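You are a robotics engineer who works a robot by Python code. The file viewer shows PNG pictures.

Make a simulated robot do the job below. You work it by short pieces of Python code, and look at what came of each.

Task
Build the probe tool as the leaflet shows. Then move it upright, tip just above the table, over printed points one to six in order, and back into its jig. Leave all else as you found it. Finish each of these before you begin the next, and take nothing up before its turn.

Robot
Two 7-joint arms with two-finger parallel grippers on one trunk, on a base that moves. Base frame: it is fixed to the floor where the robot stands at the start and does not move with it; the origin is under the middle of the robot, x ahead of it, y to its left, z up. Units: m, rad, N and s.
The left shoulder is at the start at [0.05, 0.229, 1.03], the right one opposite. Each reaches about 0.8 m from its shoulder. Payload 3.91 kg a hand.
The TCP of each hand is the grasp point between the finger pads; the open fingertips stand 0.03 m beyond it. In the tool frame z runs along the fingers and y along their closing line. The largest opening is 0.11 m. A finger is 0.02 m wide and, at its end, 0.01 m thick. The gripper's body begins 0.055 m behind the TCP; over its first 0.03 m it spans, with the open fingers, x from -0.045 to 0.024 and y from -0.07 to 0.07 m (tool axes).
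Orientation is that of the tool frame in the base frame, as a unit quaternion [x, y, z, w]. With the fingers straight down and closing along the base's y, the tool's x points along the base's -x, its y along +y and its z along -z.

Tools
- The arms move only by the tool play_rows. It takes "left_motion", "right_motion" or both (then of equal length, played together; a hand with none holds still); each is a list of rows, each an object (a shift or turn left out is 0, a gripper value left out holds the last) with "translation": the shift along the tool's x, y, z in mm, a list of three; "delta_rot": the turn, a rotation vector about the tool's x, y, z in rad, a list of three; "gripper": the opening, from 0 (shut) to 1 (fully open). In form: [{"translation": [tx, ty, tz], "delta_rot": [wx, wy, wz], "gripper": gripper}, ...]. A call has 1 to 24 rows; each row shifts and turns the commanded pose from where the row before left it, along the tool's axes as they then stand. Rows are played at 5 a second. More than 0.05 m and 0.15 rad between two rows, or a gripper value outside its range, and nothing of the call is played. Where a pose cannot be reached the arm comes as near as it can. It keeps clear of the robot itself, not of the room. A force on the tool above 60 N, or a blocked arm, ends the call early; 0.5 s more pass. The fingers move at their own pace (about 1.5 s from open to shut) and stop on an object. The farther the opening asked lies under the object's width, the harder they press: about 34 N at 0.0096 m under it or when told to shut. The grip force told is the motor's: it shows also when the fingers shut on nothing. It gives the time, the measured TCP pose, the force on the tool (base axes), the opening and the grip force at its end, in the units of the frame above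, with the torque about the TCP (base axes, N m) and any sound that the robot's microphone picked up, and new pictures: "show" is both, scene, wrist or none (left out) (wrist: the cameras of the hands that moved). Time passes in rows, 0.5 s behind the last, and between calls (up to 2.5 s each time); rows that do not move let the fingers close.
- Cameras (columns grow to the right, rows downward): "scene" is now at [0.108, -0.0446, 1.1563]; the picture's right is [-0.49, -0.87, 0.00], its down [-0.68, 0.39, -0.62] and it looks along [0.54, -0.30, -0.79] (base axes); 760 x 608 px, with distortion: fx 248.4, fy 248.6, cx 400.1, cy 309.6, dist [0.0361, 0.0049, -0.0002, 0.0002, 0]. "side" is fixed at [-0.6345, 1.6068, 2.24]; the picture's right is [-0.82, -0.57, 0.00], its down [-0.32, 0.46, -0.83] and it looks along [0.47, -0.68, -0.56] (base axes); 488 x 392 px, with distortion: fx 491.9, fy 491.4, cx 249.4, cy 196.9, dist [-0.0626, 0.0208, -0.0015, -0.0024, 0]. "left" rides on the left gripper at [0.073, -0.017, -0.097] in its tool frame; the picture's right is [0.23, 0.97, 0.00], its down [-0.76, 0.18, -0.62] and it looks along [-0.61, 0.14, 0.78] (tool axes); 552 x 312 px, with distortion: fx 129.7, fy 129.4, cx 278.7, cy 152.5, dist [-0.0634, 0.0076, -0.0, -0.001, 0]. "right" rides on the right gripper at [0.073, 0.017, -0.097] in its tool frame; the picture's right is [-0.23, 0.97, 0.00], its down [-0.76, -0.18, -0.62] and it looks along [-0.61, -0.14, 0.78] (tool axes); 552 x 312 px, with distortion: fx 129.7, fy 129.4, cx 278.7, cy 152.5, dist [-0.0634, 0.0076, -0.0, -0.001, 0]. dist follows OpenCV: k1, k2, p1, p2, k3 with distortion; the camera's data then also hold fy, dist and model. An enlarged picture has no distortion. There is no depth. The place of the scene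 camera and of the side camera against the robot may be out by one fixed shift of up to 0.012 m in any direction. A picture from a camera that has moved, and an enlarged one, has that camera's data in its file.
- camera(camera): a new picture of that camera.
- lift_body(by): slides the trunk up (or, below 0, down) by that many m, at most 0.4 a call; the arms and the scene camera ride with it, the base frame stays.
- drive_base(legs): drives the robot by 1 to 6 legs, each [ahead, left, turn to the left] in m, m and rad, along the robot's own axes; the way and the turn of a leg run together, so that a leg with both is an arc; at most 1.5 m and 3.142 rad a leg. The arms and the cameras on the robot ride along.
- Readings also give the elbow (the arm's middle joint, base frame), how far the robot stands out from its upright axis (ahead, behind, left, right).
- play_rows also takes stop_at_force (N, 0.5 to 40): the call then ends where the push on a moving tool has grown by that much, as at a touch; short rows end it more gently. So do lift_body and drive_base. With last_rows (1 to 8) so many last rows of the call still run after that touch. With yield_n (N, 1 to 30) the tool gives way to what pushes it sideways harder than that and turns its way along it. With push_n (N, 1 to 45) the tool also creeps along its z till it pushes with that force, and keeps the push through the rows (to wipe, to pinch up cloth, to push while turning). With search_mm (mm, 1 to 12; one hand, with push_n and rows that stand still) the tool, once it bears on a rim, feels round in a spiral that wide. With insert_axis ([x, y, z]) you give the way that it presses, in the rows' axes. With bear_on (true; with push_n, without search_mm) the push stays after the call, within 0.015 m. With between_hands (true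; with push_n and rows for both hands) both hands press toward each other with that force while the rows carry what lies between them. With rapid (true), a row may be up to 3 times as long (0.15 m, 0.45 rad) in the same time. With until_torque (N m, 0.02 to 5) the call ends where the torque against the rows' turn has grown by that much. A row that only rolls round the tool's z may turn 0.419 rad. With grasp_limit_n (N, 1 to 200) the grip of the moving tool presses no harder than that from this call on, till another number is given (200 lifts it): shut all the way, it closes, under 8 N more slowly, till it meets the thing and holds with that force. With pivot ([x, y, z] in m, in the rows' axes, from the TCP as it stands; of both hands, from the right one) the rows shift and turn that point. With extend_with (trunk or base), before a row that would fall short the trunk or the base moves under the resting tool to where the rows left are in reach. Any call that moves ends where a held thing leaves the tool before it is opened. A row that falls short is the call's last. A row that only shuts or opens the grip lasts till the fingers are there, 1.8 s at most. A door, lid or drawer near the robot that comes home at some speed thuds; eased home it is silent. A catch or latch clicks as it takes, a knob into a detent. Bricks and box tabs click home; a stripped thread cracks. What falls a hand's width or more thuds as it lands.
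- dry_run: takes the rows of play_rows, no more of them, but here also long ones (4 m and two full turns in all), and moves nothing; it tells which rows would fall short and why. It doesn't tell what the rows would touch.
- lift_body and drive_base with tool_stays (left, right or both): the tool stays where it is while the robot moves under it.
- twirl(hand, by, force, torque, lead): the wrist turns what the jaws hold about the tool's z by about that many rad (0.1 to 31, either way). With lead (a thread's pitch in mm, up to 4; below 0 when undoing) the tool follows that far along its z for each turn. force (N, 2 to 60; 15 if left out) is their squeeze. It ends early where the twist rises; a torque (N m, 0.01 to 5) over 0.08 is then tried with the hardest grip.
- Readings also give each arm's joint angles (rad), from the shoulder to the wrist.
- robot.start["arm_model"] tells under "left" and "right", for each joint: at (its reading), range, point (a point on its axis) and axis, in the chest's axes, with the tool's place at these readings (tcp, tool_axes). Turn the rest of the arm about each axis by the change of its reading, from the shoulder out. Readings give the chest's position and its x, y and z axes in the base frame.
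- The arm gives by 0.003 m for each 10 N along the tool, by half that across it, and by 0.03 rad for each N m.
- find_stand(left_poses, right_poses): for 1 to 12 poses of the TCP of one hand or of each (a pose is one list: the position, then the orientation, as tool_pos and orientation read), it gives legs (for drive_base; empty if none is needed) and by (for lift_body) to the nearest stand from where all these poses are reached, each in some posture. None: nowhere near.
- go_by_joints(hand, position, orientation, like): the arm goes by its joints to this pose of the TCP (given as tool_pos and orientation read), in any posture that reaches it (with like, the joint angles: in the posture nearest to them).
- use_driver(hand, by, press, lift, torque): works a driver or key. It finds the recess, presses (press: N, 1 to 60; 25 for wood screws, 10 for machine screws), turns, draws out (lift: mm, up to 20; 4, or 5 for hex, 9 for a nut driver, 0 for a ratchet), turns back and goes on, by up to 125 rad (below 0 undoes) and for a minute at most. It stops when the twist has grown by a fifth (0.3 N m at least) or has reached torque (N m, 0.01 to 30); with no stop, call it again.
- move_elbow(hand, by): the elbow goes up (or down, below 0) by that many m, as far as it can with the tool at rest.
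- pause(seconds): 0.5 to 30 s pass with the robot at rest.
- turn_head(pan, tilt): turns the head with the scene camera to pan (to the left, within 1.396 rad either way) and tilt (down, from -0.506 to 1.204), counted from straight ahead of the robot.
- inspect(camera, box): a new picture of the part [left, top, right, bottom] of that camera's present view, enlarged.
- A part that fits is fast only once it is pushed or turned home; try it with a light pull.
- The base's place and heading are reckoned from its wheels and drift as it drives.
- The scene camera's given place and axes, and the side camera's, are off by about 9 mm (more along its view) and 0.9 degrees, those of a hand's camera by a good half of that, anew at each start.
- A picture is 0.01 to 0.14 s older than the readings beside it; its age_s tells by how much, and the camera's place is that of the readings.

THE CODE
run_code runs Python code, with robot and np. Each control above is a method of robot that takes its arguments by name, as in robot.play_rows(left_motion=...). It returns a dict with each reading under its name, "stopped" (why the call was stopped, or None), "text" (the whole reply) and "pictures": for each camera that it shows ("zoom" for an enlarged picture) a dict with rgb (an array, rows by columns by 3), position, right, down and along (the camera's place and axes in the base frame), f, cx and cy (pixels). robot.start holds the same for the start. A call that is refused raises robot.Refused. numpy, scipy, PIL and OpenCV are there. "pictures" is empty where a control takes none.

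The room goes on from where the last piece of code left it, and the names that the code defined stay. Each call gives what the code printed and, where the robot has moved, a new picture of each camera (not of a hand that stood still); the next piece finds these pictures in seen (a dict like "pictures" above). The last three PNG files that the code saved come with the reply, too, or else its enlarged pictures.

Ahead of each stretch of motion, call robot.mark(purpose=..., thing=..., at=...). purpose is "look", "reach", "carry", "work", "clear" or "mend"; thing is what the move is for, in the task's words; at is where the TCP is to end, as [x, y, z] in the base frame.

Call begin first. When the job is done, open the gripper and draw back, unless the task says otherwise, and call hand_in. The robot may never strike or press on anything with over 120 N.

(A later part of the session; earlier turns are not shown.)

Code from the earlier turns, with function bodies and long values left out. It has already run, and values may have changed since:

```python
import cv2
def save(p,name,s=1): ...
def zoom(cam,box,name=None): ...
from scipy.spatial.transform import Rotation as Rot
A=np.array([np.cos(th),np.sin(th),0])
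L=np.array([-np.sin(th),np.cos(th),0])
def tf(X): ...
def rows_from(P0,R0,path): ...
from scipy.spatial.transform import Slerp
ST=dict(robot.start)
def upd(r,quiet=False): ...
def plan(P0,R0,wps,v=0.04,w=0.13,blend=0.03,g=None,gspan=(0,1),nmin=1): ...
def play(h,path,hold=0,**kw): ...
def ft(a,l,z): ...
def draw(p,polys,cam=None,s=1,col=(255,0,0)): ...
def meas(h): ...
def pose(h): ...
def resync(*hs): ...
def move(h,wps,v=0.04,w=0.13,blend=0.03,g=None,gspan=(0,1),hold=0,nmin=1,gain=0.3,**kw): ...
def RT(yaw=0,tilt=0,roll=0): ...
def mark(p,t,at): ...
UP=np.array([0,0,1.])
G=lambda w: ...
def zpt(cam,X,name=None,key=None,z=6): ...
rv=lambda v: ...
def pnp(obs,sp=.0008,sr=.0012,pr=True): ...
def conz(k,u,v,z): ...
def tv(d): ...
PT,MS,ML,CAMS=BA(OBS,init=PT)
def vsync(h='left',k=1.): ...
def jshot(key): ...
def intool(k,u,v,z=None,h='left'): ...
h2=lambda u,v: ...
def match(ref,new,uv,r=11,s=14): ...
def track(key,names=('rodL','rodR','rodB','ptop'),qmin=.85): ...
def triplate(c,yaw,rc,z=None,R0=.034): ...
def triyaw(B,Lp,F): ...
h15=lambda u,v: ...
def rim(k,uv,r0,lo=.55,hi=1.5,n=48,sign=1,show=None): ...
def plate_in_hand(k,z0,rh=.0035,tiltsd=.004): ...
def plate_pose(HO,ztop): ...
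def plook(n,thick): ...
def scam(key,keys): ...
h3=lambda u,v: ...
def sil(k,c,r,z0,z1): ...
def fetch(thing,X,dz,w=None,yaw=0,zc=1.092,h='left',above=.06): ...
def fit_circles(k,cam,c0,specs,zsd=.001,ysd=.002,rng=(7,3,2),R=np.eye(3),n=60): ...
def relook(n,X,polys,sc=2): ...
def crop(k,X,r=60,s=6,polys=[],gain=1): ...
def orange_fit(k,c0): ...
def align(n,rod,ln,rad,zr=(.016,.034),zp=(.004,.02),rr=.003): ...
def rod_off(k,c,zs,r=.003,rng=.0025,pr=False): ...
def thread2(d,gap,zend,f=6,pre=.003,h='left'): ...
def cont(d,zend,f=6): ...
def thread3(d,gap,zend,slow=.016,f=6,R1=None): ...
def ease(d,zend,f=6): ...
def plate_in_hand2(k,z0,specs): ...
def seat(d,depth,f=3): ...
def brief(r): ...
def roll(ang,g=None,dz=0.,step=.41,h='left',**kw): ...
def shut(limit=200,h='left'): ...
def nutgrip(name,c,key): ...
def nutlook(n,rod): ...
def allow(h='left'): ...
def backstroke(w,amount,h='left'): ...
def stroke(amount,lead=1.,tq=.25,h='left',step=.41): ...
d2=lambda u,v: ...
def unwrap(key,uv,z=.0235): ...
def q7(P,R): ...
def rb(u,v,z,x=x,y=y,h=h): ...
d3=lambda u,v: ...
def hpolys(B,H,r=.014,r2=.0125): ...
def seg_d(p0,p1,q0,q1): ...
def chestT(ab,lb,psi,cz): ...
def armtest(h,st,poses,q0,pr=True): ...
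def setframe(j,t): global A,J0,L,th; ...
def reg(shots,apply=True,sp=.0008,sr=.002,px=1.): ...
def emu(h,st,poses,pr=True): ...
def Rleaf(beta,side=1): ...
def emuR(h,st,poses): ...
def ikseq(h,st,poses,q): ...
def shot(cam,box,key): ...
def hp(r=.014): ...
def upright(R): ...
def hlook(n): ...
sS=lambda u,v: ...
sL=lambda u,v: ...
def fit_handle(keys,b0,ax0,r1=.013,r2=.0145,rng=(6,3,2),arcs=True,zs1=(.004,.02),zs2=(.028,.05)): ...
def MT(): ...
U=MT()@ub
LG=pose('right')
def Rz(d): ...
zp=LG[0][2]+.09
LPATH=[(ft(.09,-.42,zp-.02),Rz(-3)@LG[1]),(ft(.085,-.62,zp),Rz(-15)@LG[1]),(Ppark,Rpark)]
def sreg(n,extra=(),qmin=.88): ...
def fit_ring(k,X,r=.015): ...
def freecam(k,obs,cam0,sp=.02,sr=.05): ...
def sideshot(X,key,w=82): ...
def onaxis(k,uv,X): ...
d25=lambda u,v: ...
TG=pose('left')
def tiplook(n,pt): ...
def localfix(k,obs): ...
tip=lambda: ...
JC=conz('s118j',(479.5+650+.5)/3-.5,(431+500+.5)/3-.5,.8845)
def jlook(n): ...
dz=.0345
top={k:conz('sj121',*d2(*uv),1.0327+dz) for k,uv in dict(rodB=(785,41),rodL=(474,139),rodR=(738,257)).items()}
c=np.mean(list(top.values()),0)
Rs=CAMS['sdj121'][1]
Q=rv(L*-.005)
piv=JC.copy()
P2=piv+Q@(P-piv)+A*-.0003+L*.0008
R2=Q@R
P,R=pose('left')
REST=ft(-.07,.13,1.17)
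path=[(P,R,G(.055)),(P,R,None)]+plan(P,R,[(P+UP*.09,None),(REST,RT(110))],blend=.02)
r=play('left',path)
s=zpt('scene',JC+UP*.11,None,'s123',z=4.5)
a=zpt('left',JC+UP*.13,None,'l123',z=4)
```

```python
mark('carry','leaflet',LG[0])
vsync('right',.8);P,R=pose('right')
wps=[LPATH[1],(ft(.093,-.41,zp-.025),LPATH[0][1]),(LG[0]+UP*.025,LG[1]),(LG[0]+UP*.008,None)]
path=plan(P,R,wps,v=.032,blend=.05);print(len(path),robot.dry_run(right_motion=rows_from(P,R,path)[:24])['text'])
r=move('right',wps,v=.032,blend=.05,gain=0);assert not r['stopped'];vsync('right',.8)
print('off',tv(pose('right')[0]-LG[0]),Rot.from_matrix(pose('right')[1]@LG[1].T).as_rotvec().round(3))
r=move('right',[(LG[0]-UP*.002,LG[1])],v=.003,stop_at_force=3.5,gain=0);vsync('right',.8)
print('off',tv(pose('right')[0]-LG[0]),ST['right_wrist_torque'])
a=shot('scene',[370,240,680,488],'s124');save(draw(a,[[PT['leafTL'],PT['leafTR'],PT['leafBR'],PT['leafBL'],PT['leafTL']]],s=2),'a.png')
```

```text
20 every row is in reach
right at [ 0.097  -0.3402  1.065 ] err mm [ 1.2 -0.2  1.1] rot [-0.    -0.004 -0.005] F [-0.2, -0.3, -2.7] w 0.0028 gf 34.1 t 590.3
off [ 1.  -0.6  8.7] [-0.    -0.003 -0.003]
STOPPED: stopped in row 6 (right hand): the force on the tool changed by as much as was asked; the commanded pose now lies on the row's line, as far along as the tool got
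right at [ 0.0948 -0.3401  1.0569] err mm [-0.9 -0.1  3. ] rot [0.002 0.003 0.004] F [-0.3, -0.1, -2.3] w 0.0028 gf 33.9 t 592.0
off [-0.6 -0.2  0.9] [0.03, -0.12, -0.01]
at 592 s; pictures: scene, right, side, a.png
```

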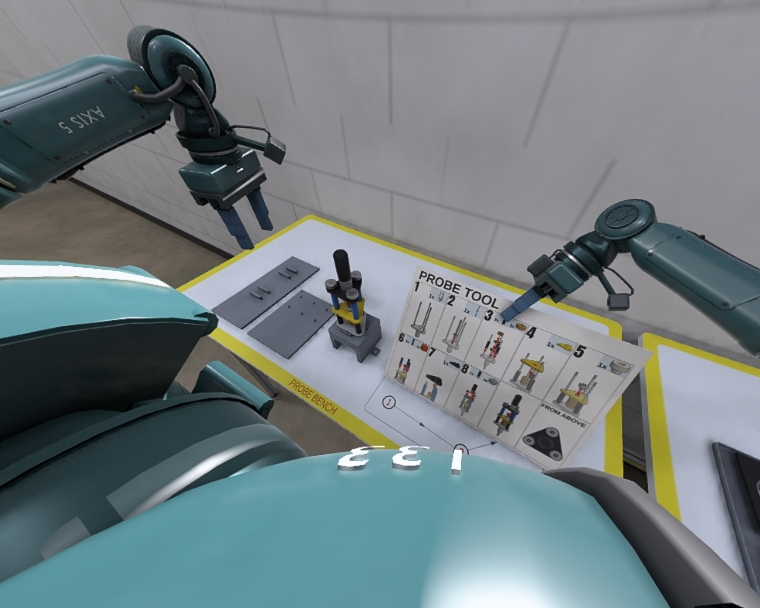

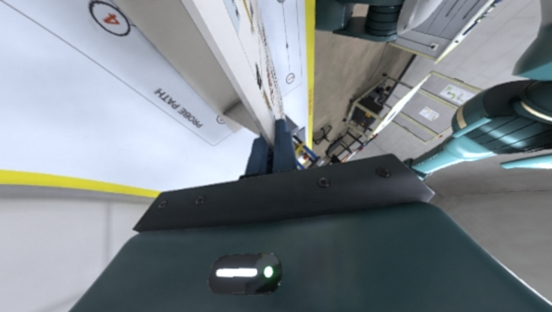

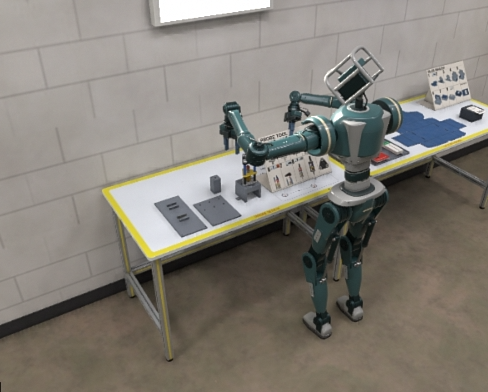

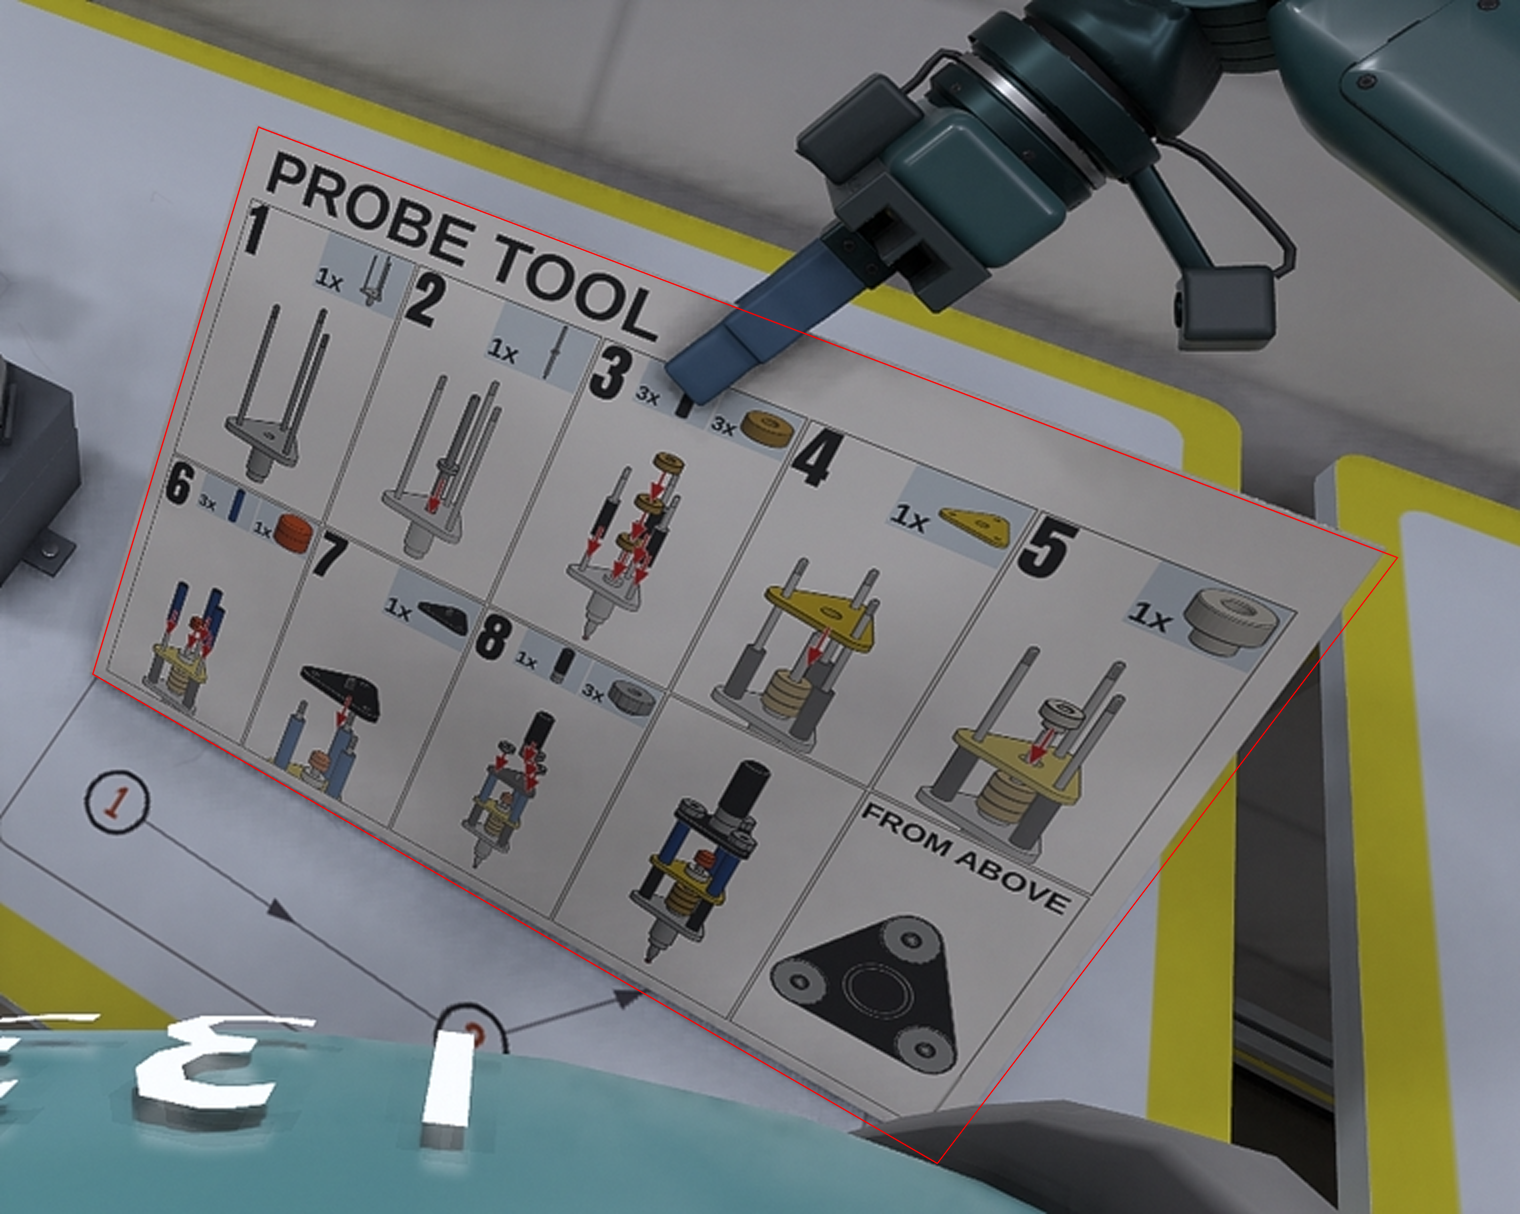

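```python
P,R=pose('right');RR=ft(-.06,-.64,1.10);mark('clear','leaflet',RR)
P1=P-UP*.001
Rm=Slerp([0,1],Rot.from_matrix(np.array([RT(0),R])))([.25,.7]).as_matrix()
path=[(P1,R,None),(P1,R,G(.045)),(P1,R,None),(P1,R,None)]+plan(P1,R,[(P1+U*.068-L*.02,None),(ft(.06,-.52,1.155),Rm[1]),(RR,Rm[0])],blend=.025)
print(len(path),robot.dry_run(right_motion=rows_from(P,R,path)[:24])['text'])
r=play('right',path);resync();print(r['text'])
a=shot('scene',[290,220,680,532],'s125');save(draw(a,[[PT['leafTL'],PT['leafTR'],PT['leafBR'],PT['leafBL'],PT['leafTL']]],s=2),'a.png')
d=zoom('side',[205,130,305,210]);save(cv2.resize(d['rgb'],None,fx=2.5,fy=2.5),'b.png')
```

```text
18 every row is in reach
time: 596.7
left_tool_pos: [0.5769, -0.045, 1.1658]
left_orientation: [-0.681, 0.732, -0.001, -0.001]
left_force: [0.1, 0.3, -0.6]
left_wrist_torque: [0.04, -0.05, 0.03]
left_grip_width: 0.0551
left_gripper_force: 0.0
left_joint angles: [1.494, 1.665, -1.192, 1.869, -1.468, 1.857, -0.995]
left_elbow: [0.3372, 0.1132, 1.2696]
right_tool_pos: [0.2705, -0.7504, 1.0999]
right_orientation: [0.037, 0.995, 0.091, 0.014]
right_force: [-0.1, 0.6, 0.4]
right_wrist_torque: [0.0, -0.01, -0.01]
right_grip_width: 0.0452
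right_gripper_force: 0.2
right_joint angles: [1.471, 1.335, -1.367, 2.215, 1.766, -1.56, 0.534]
right_elbow: [-0.0152, -0.899, 1.2547]
right joints allow a turn about the tool's z of: [2.443, -3.491]
trunk travel left (down, up): [-0.481, 0.022]
robot x, y, heading: [0.0788, -0.3619, -0.42]
stands out: [0.396, 0.295, 0.593, 0.59]
chest position: [0.0756, -0.3609, 1.2605]
chest axes: [[0.91, -0.4146, 0.0001], [0.4146, 0.91, 0.0001], [-0.0001, -0.0001, 1.0]]
head pan, tilt: [0.548, 0.848]
stops so far: 1
at 597 s; pictures: scene, right, side, a.png, b.png
```

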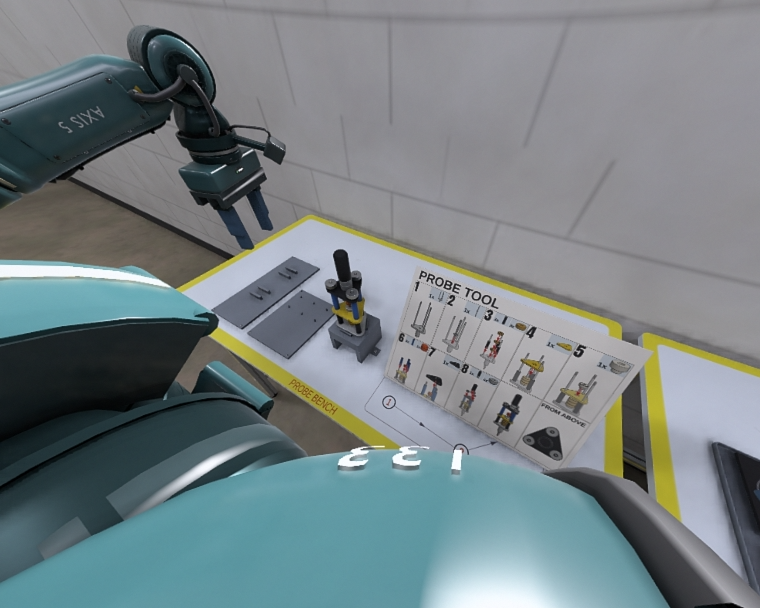

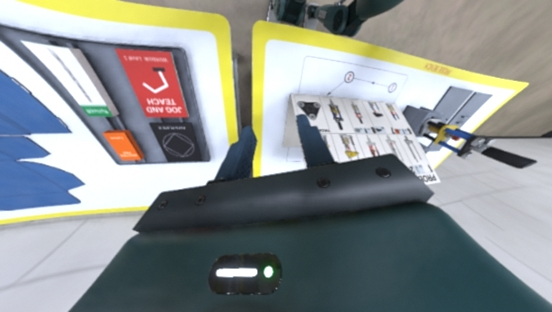

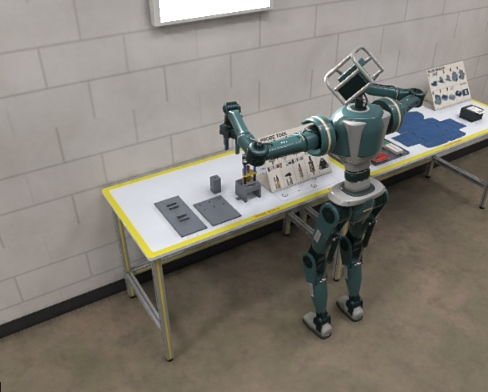

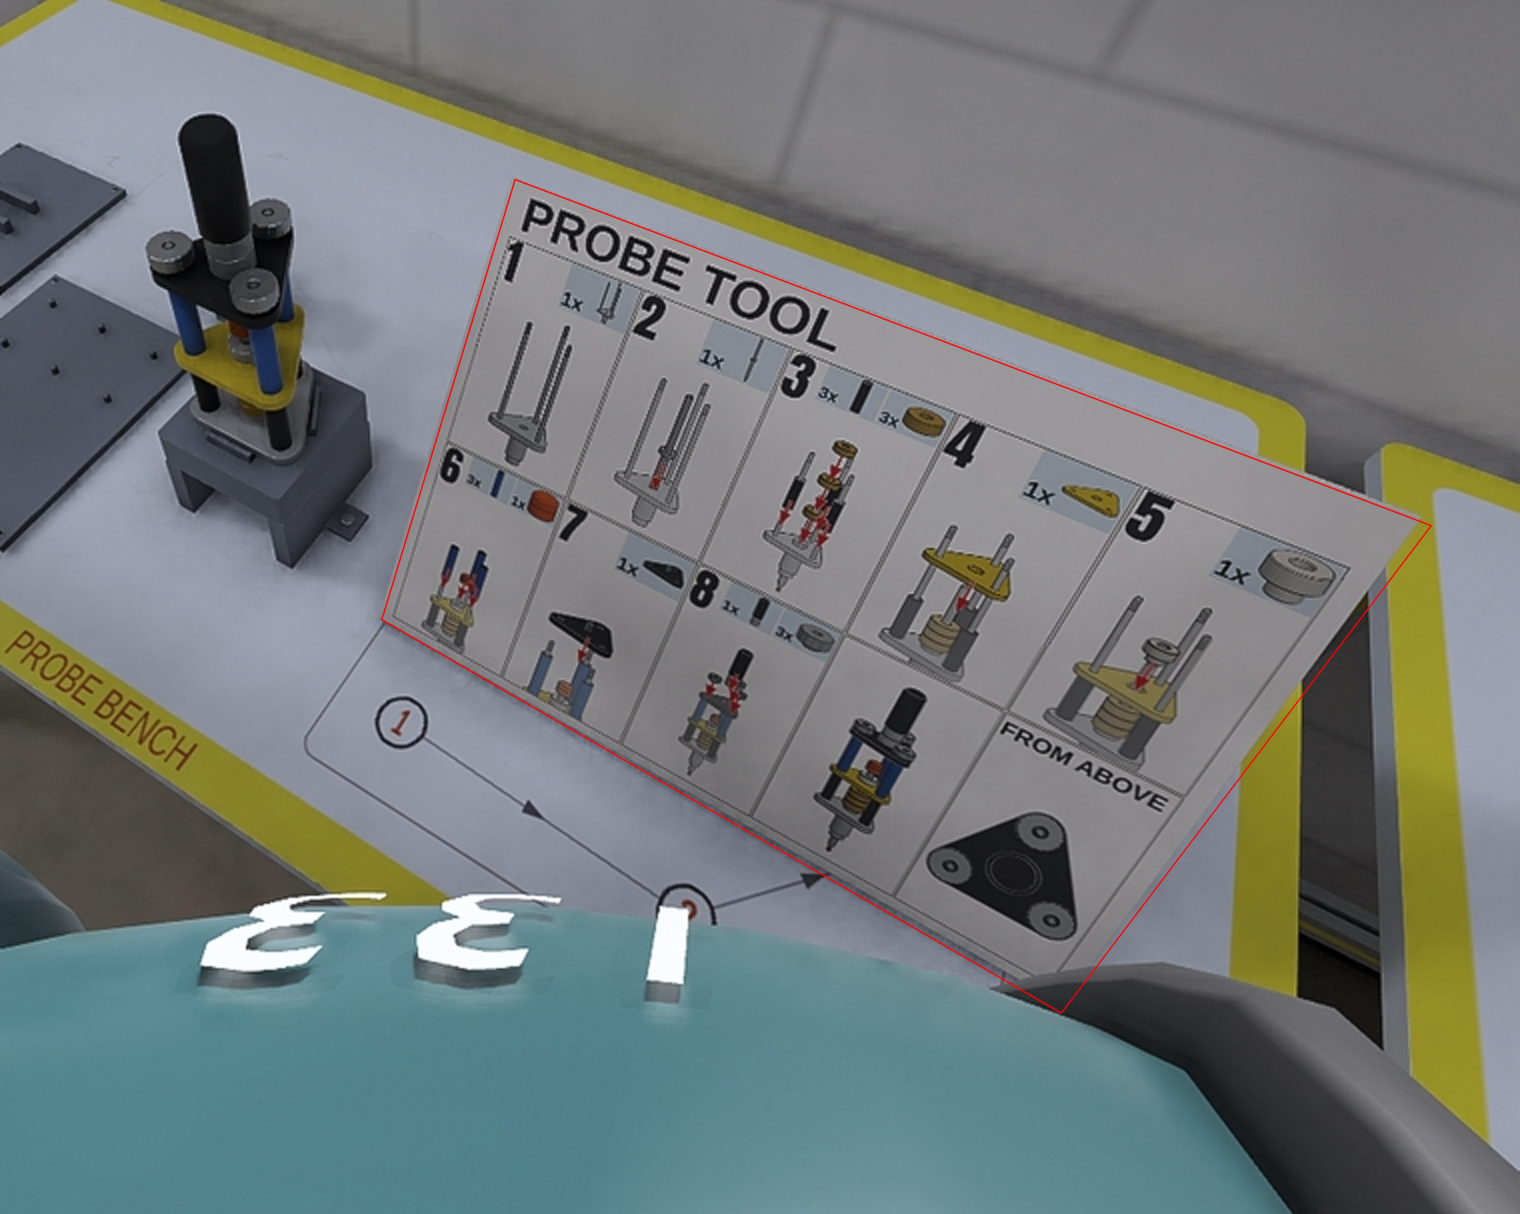

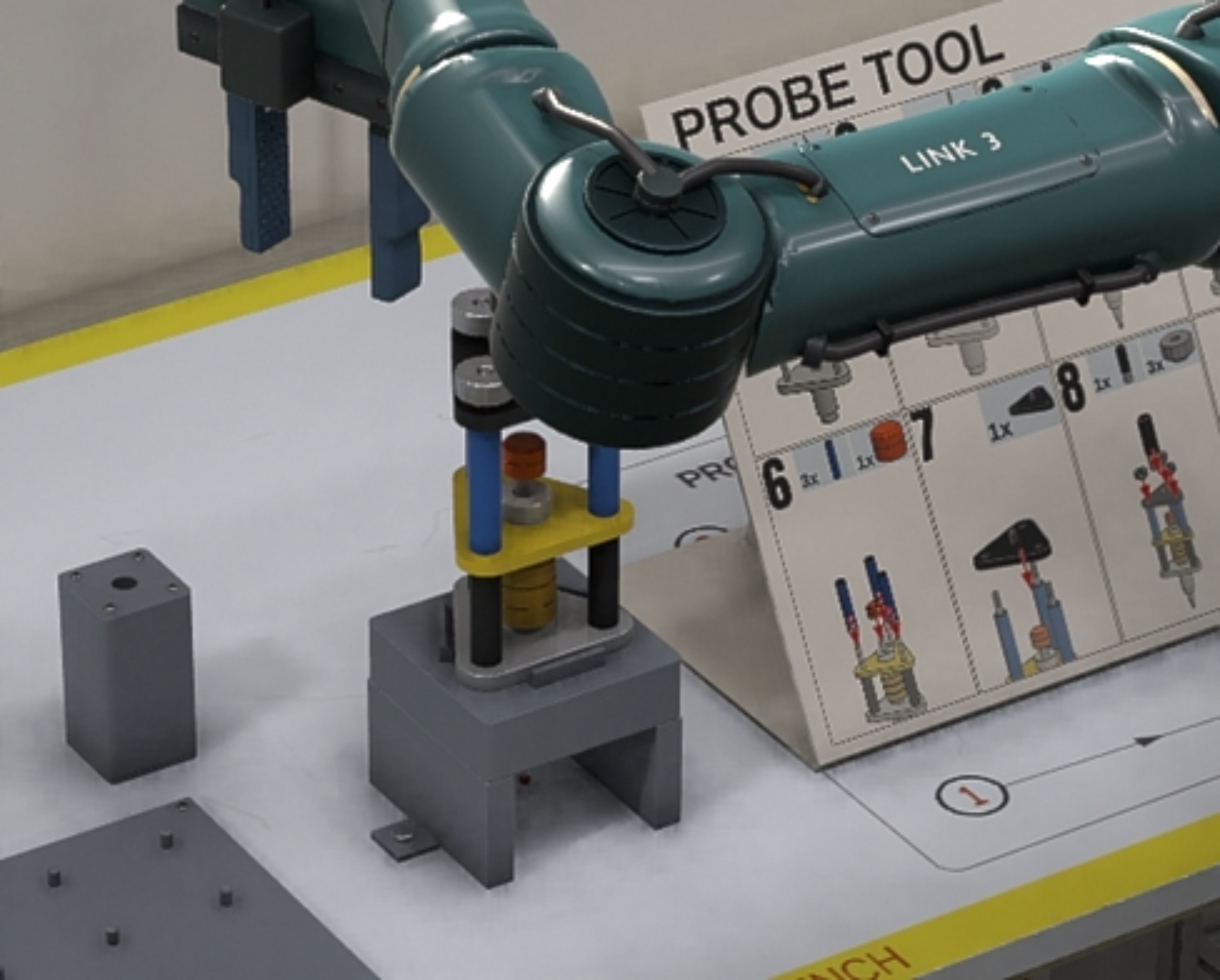

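Request:
hand_in()

```text
Handed in.
```

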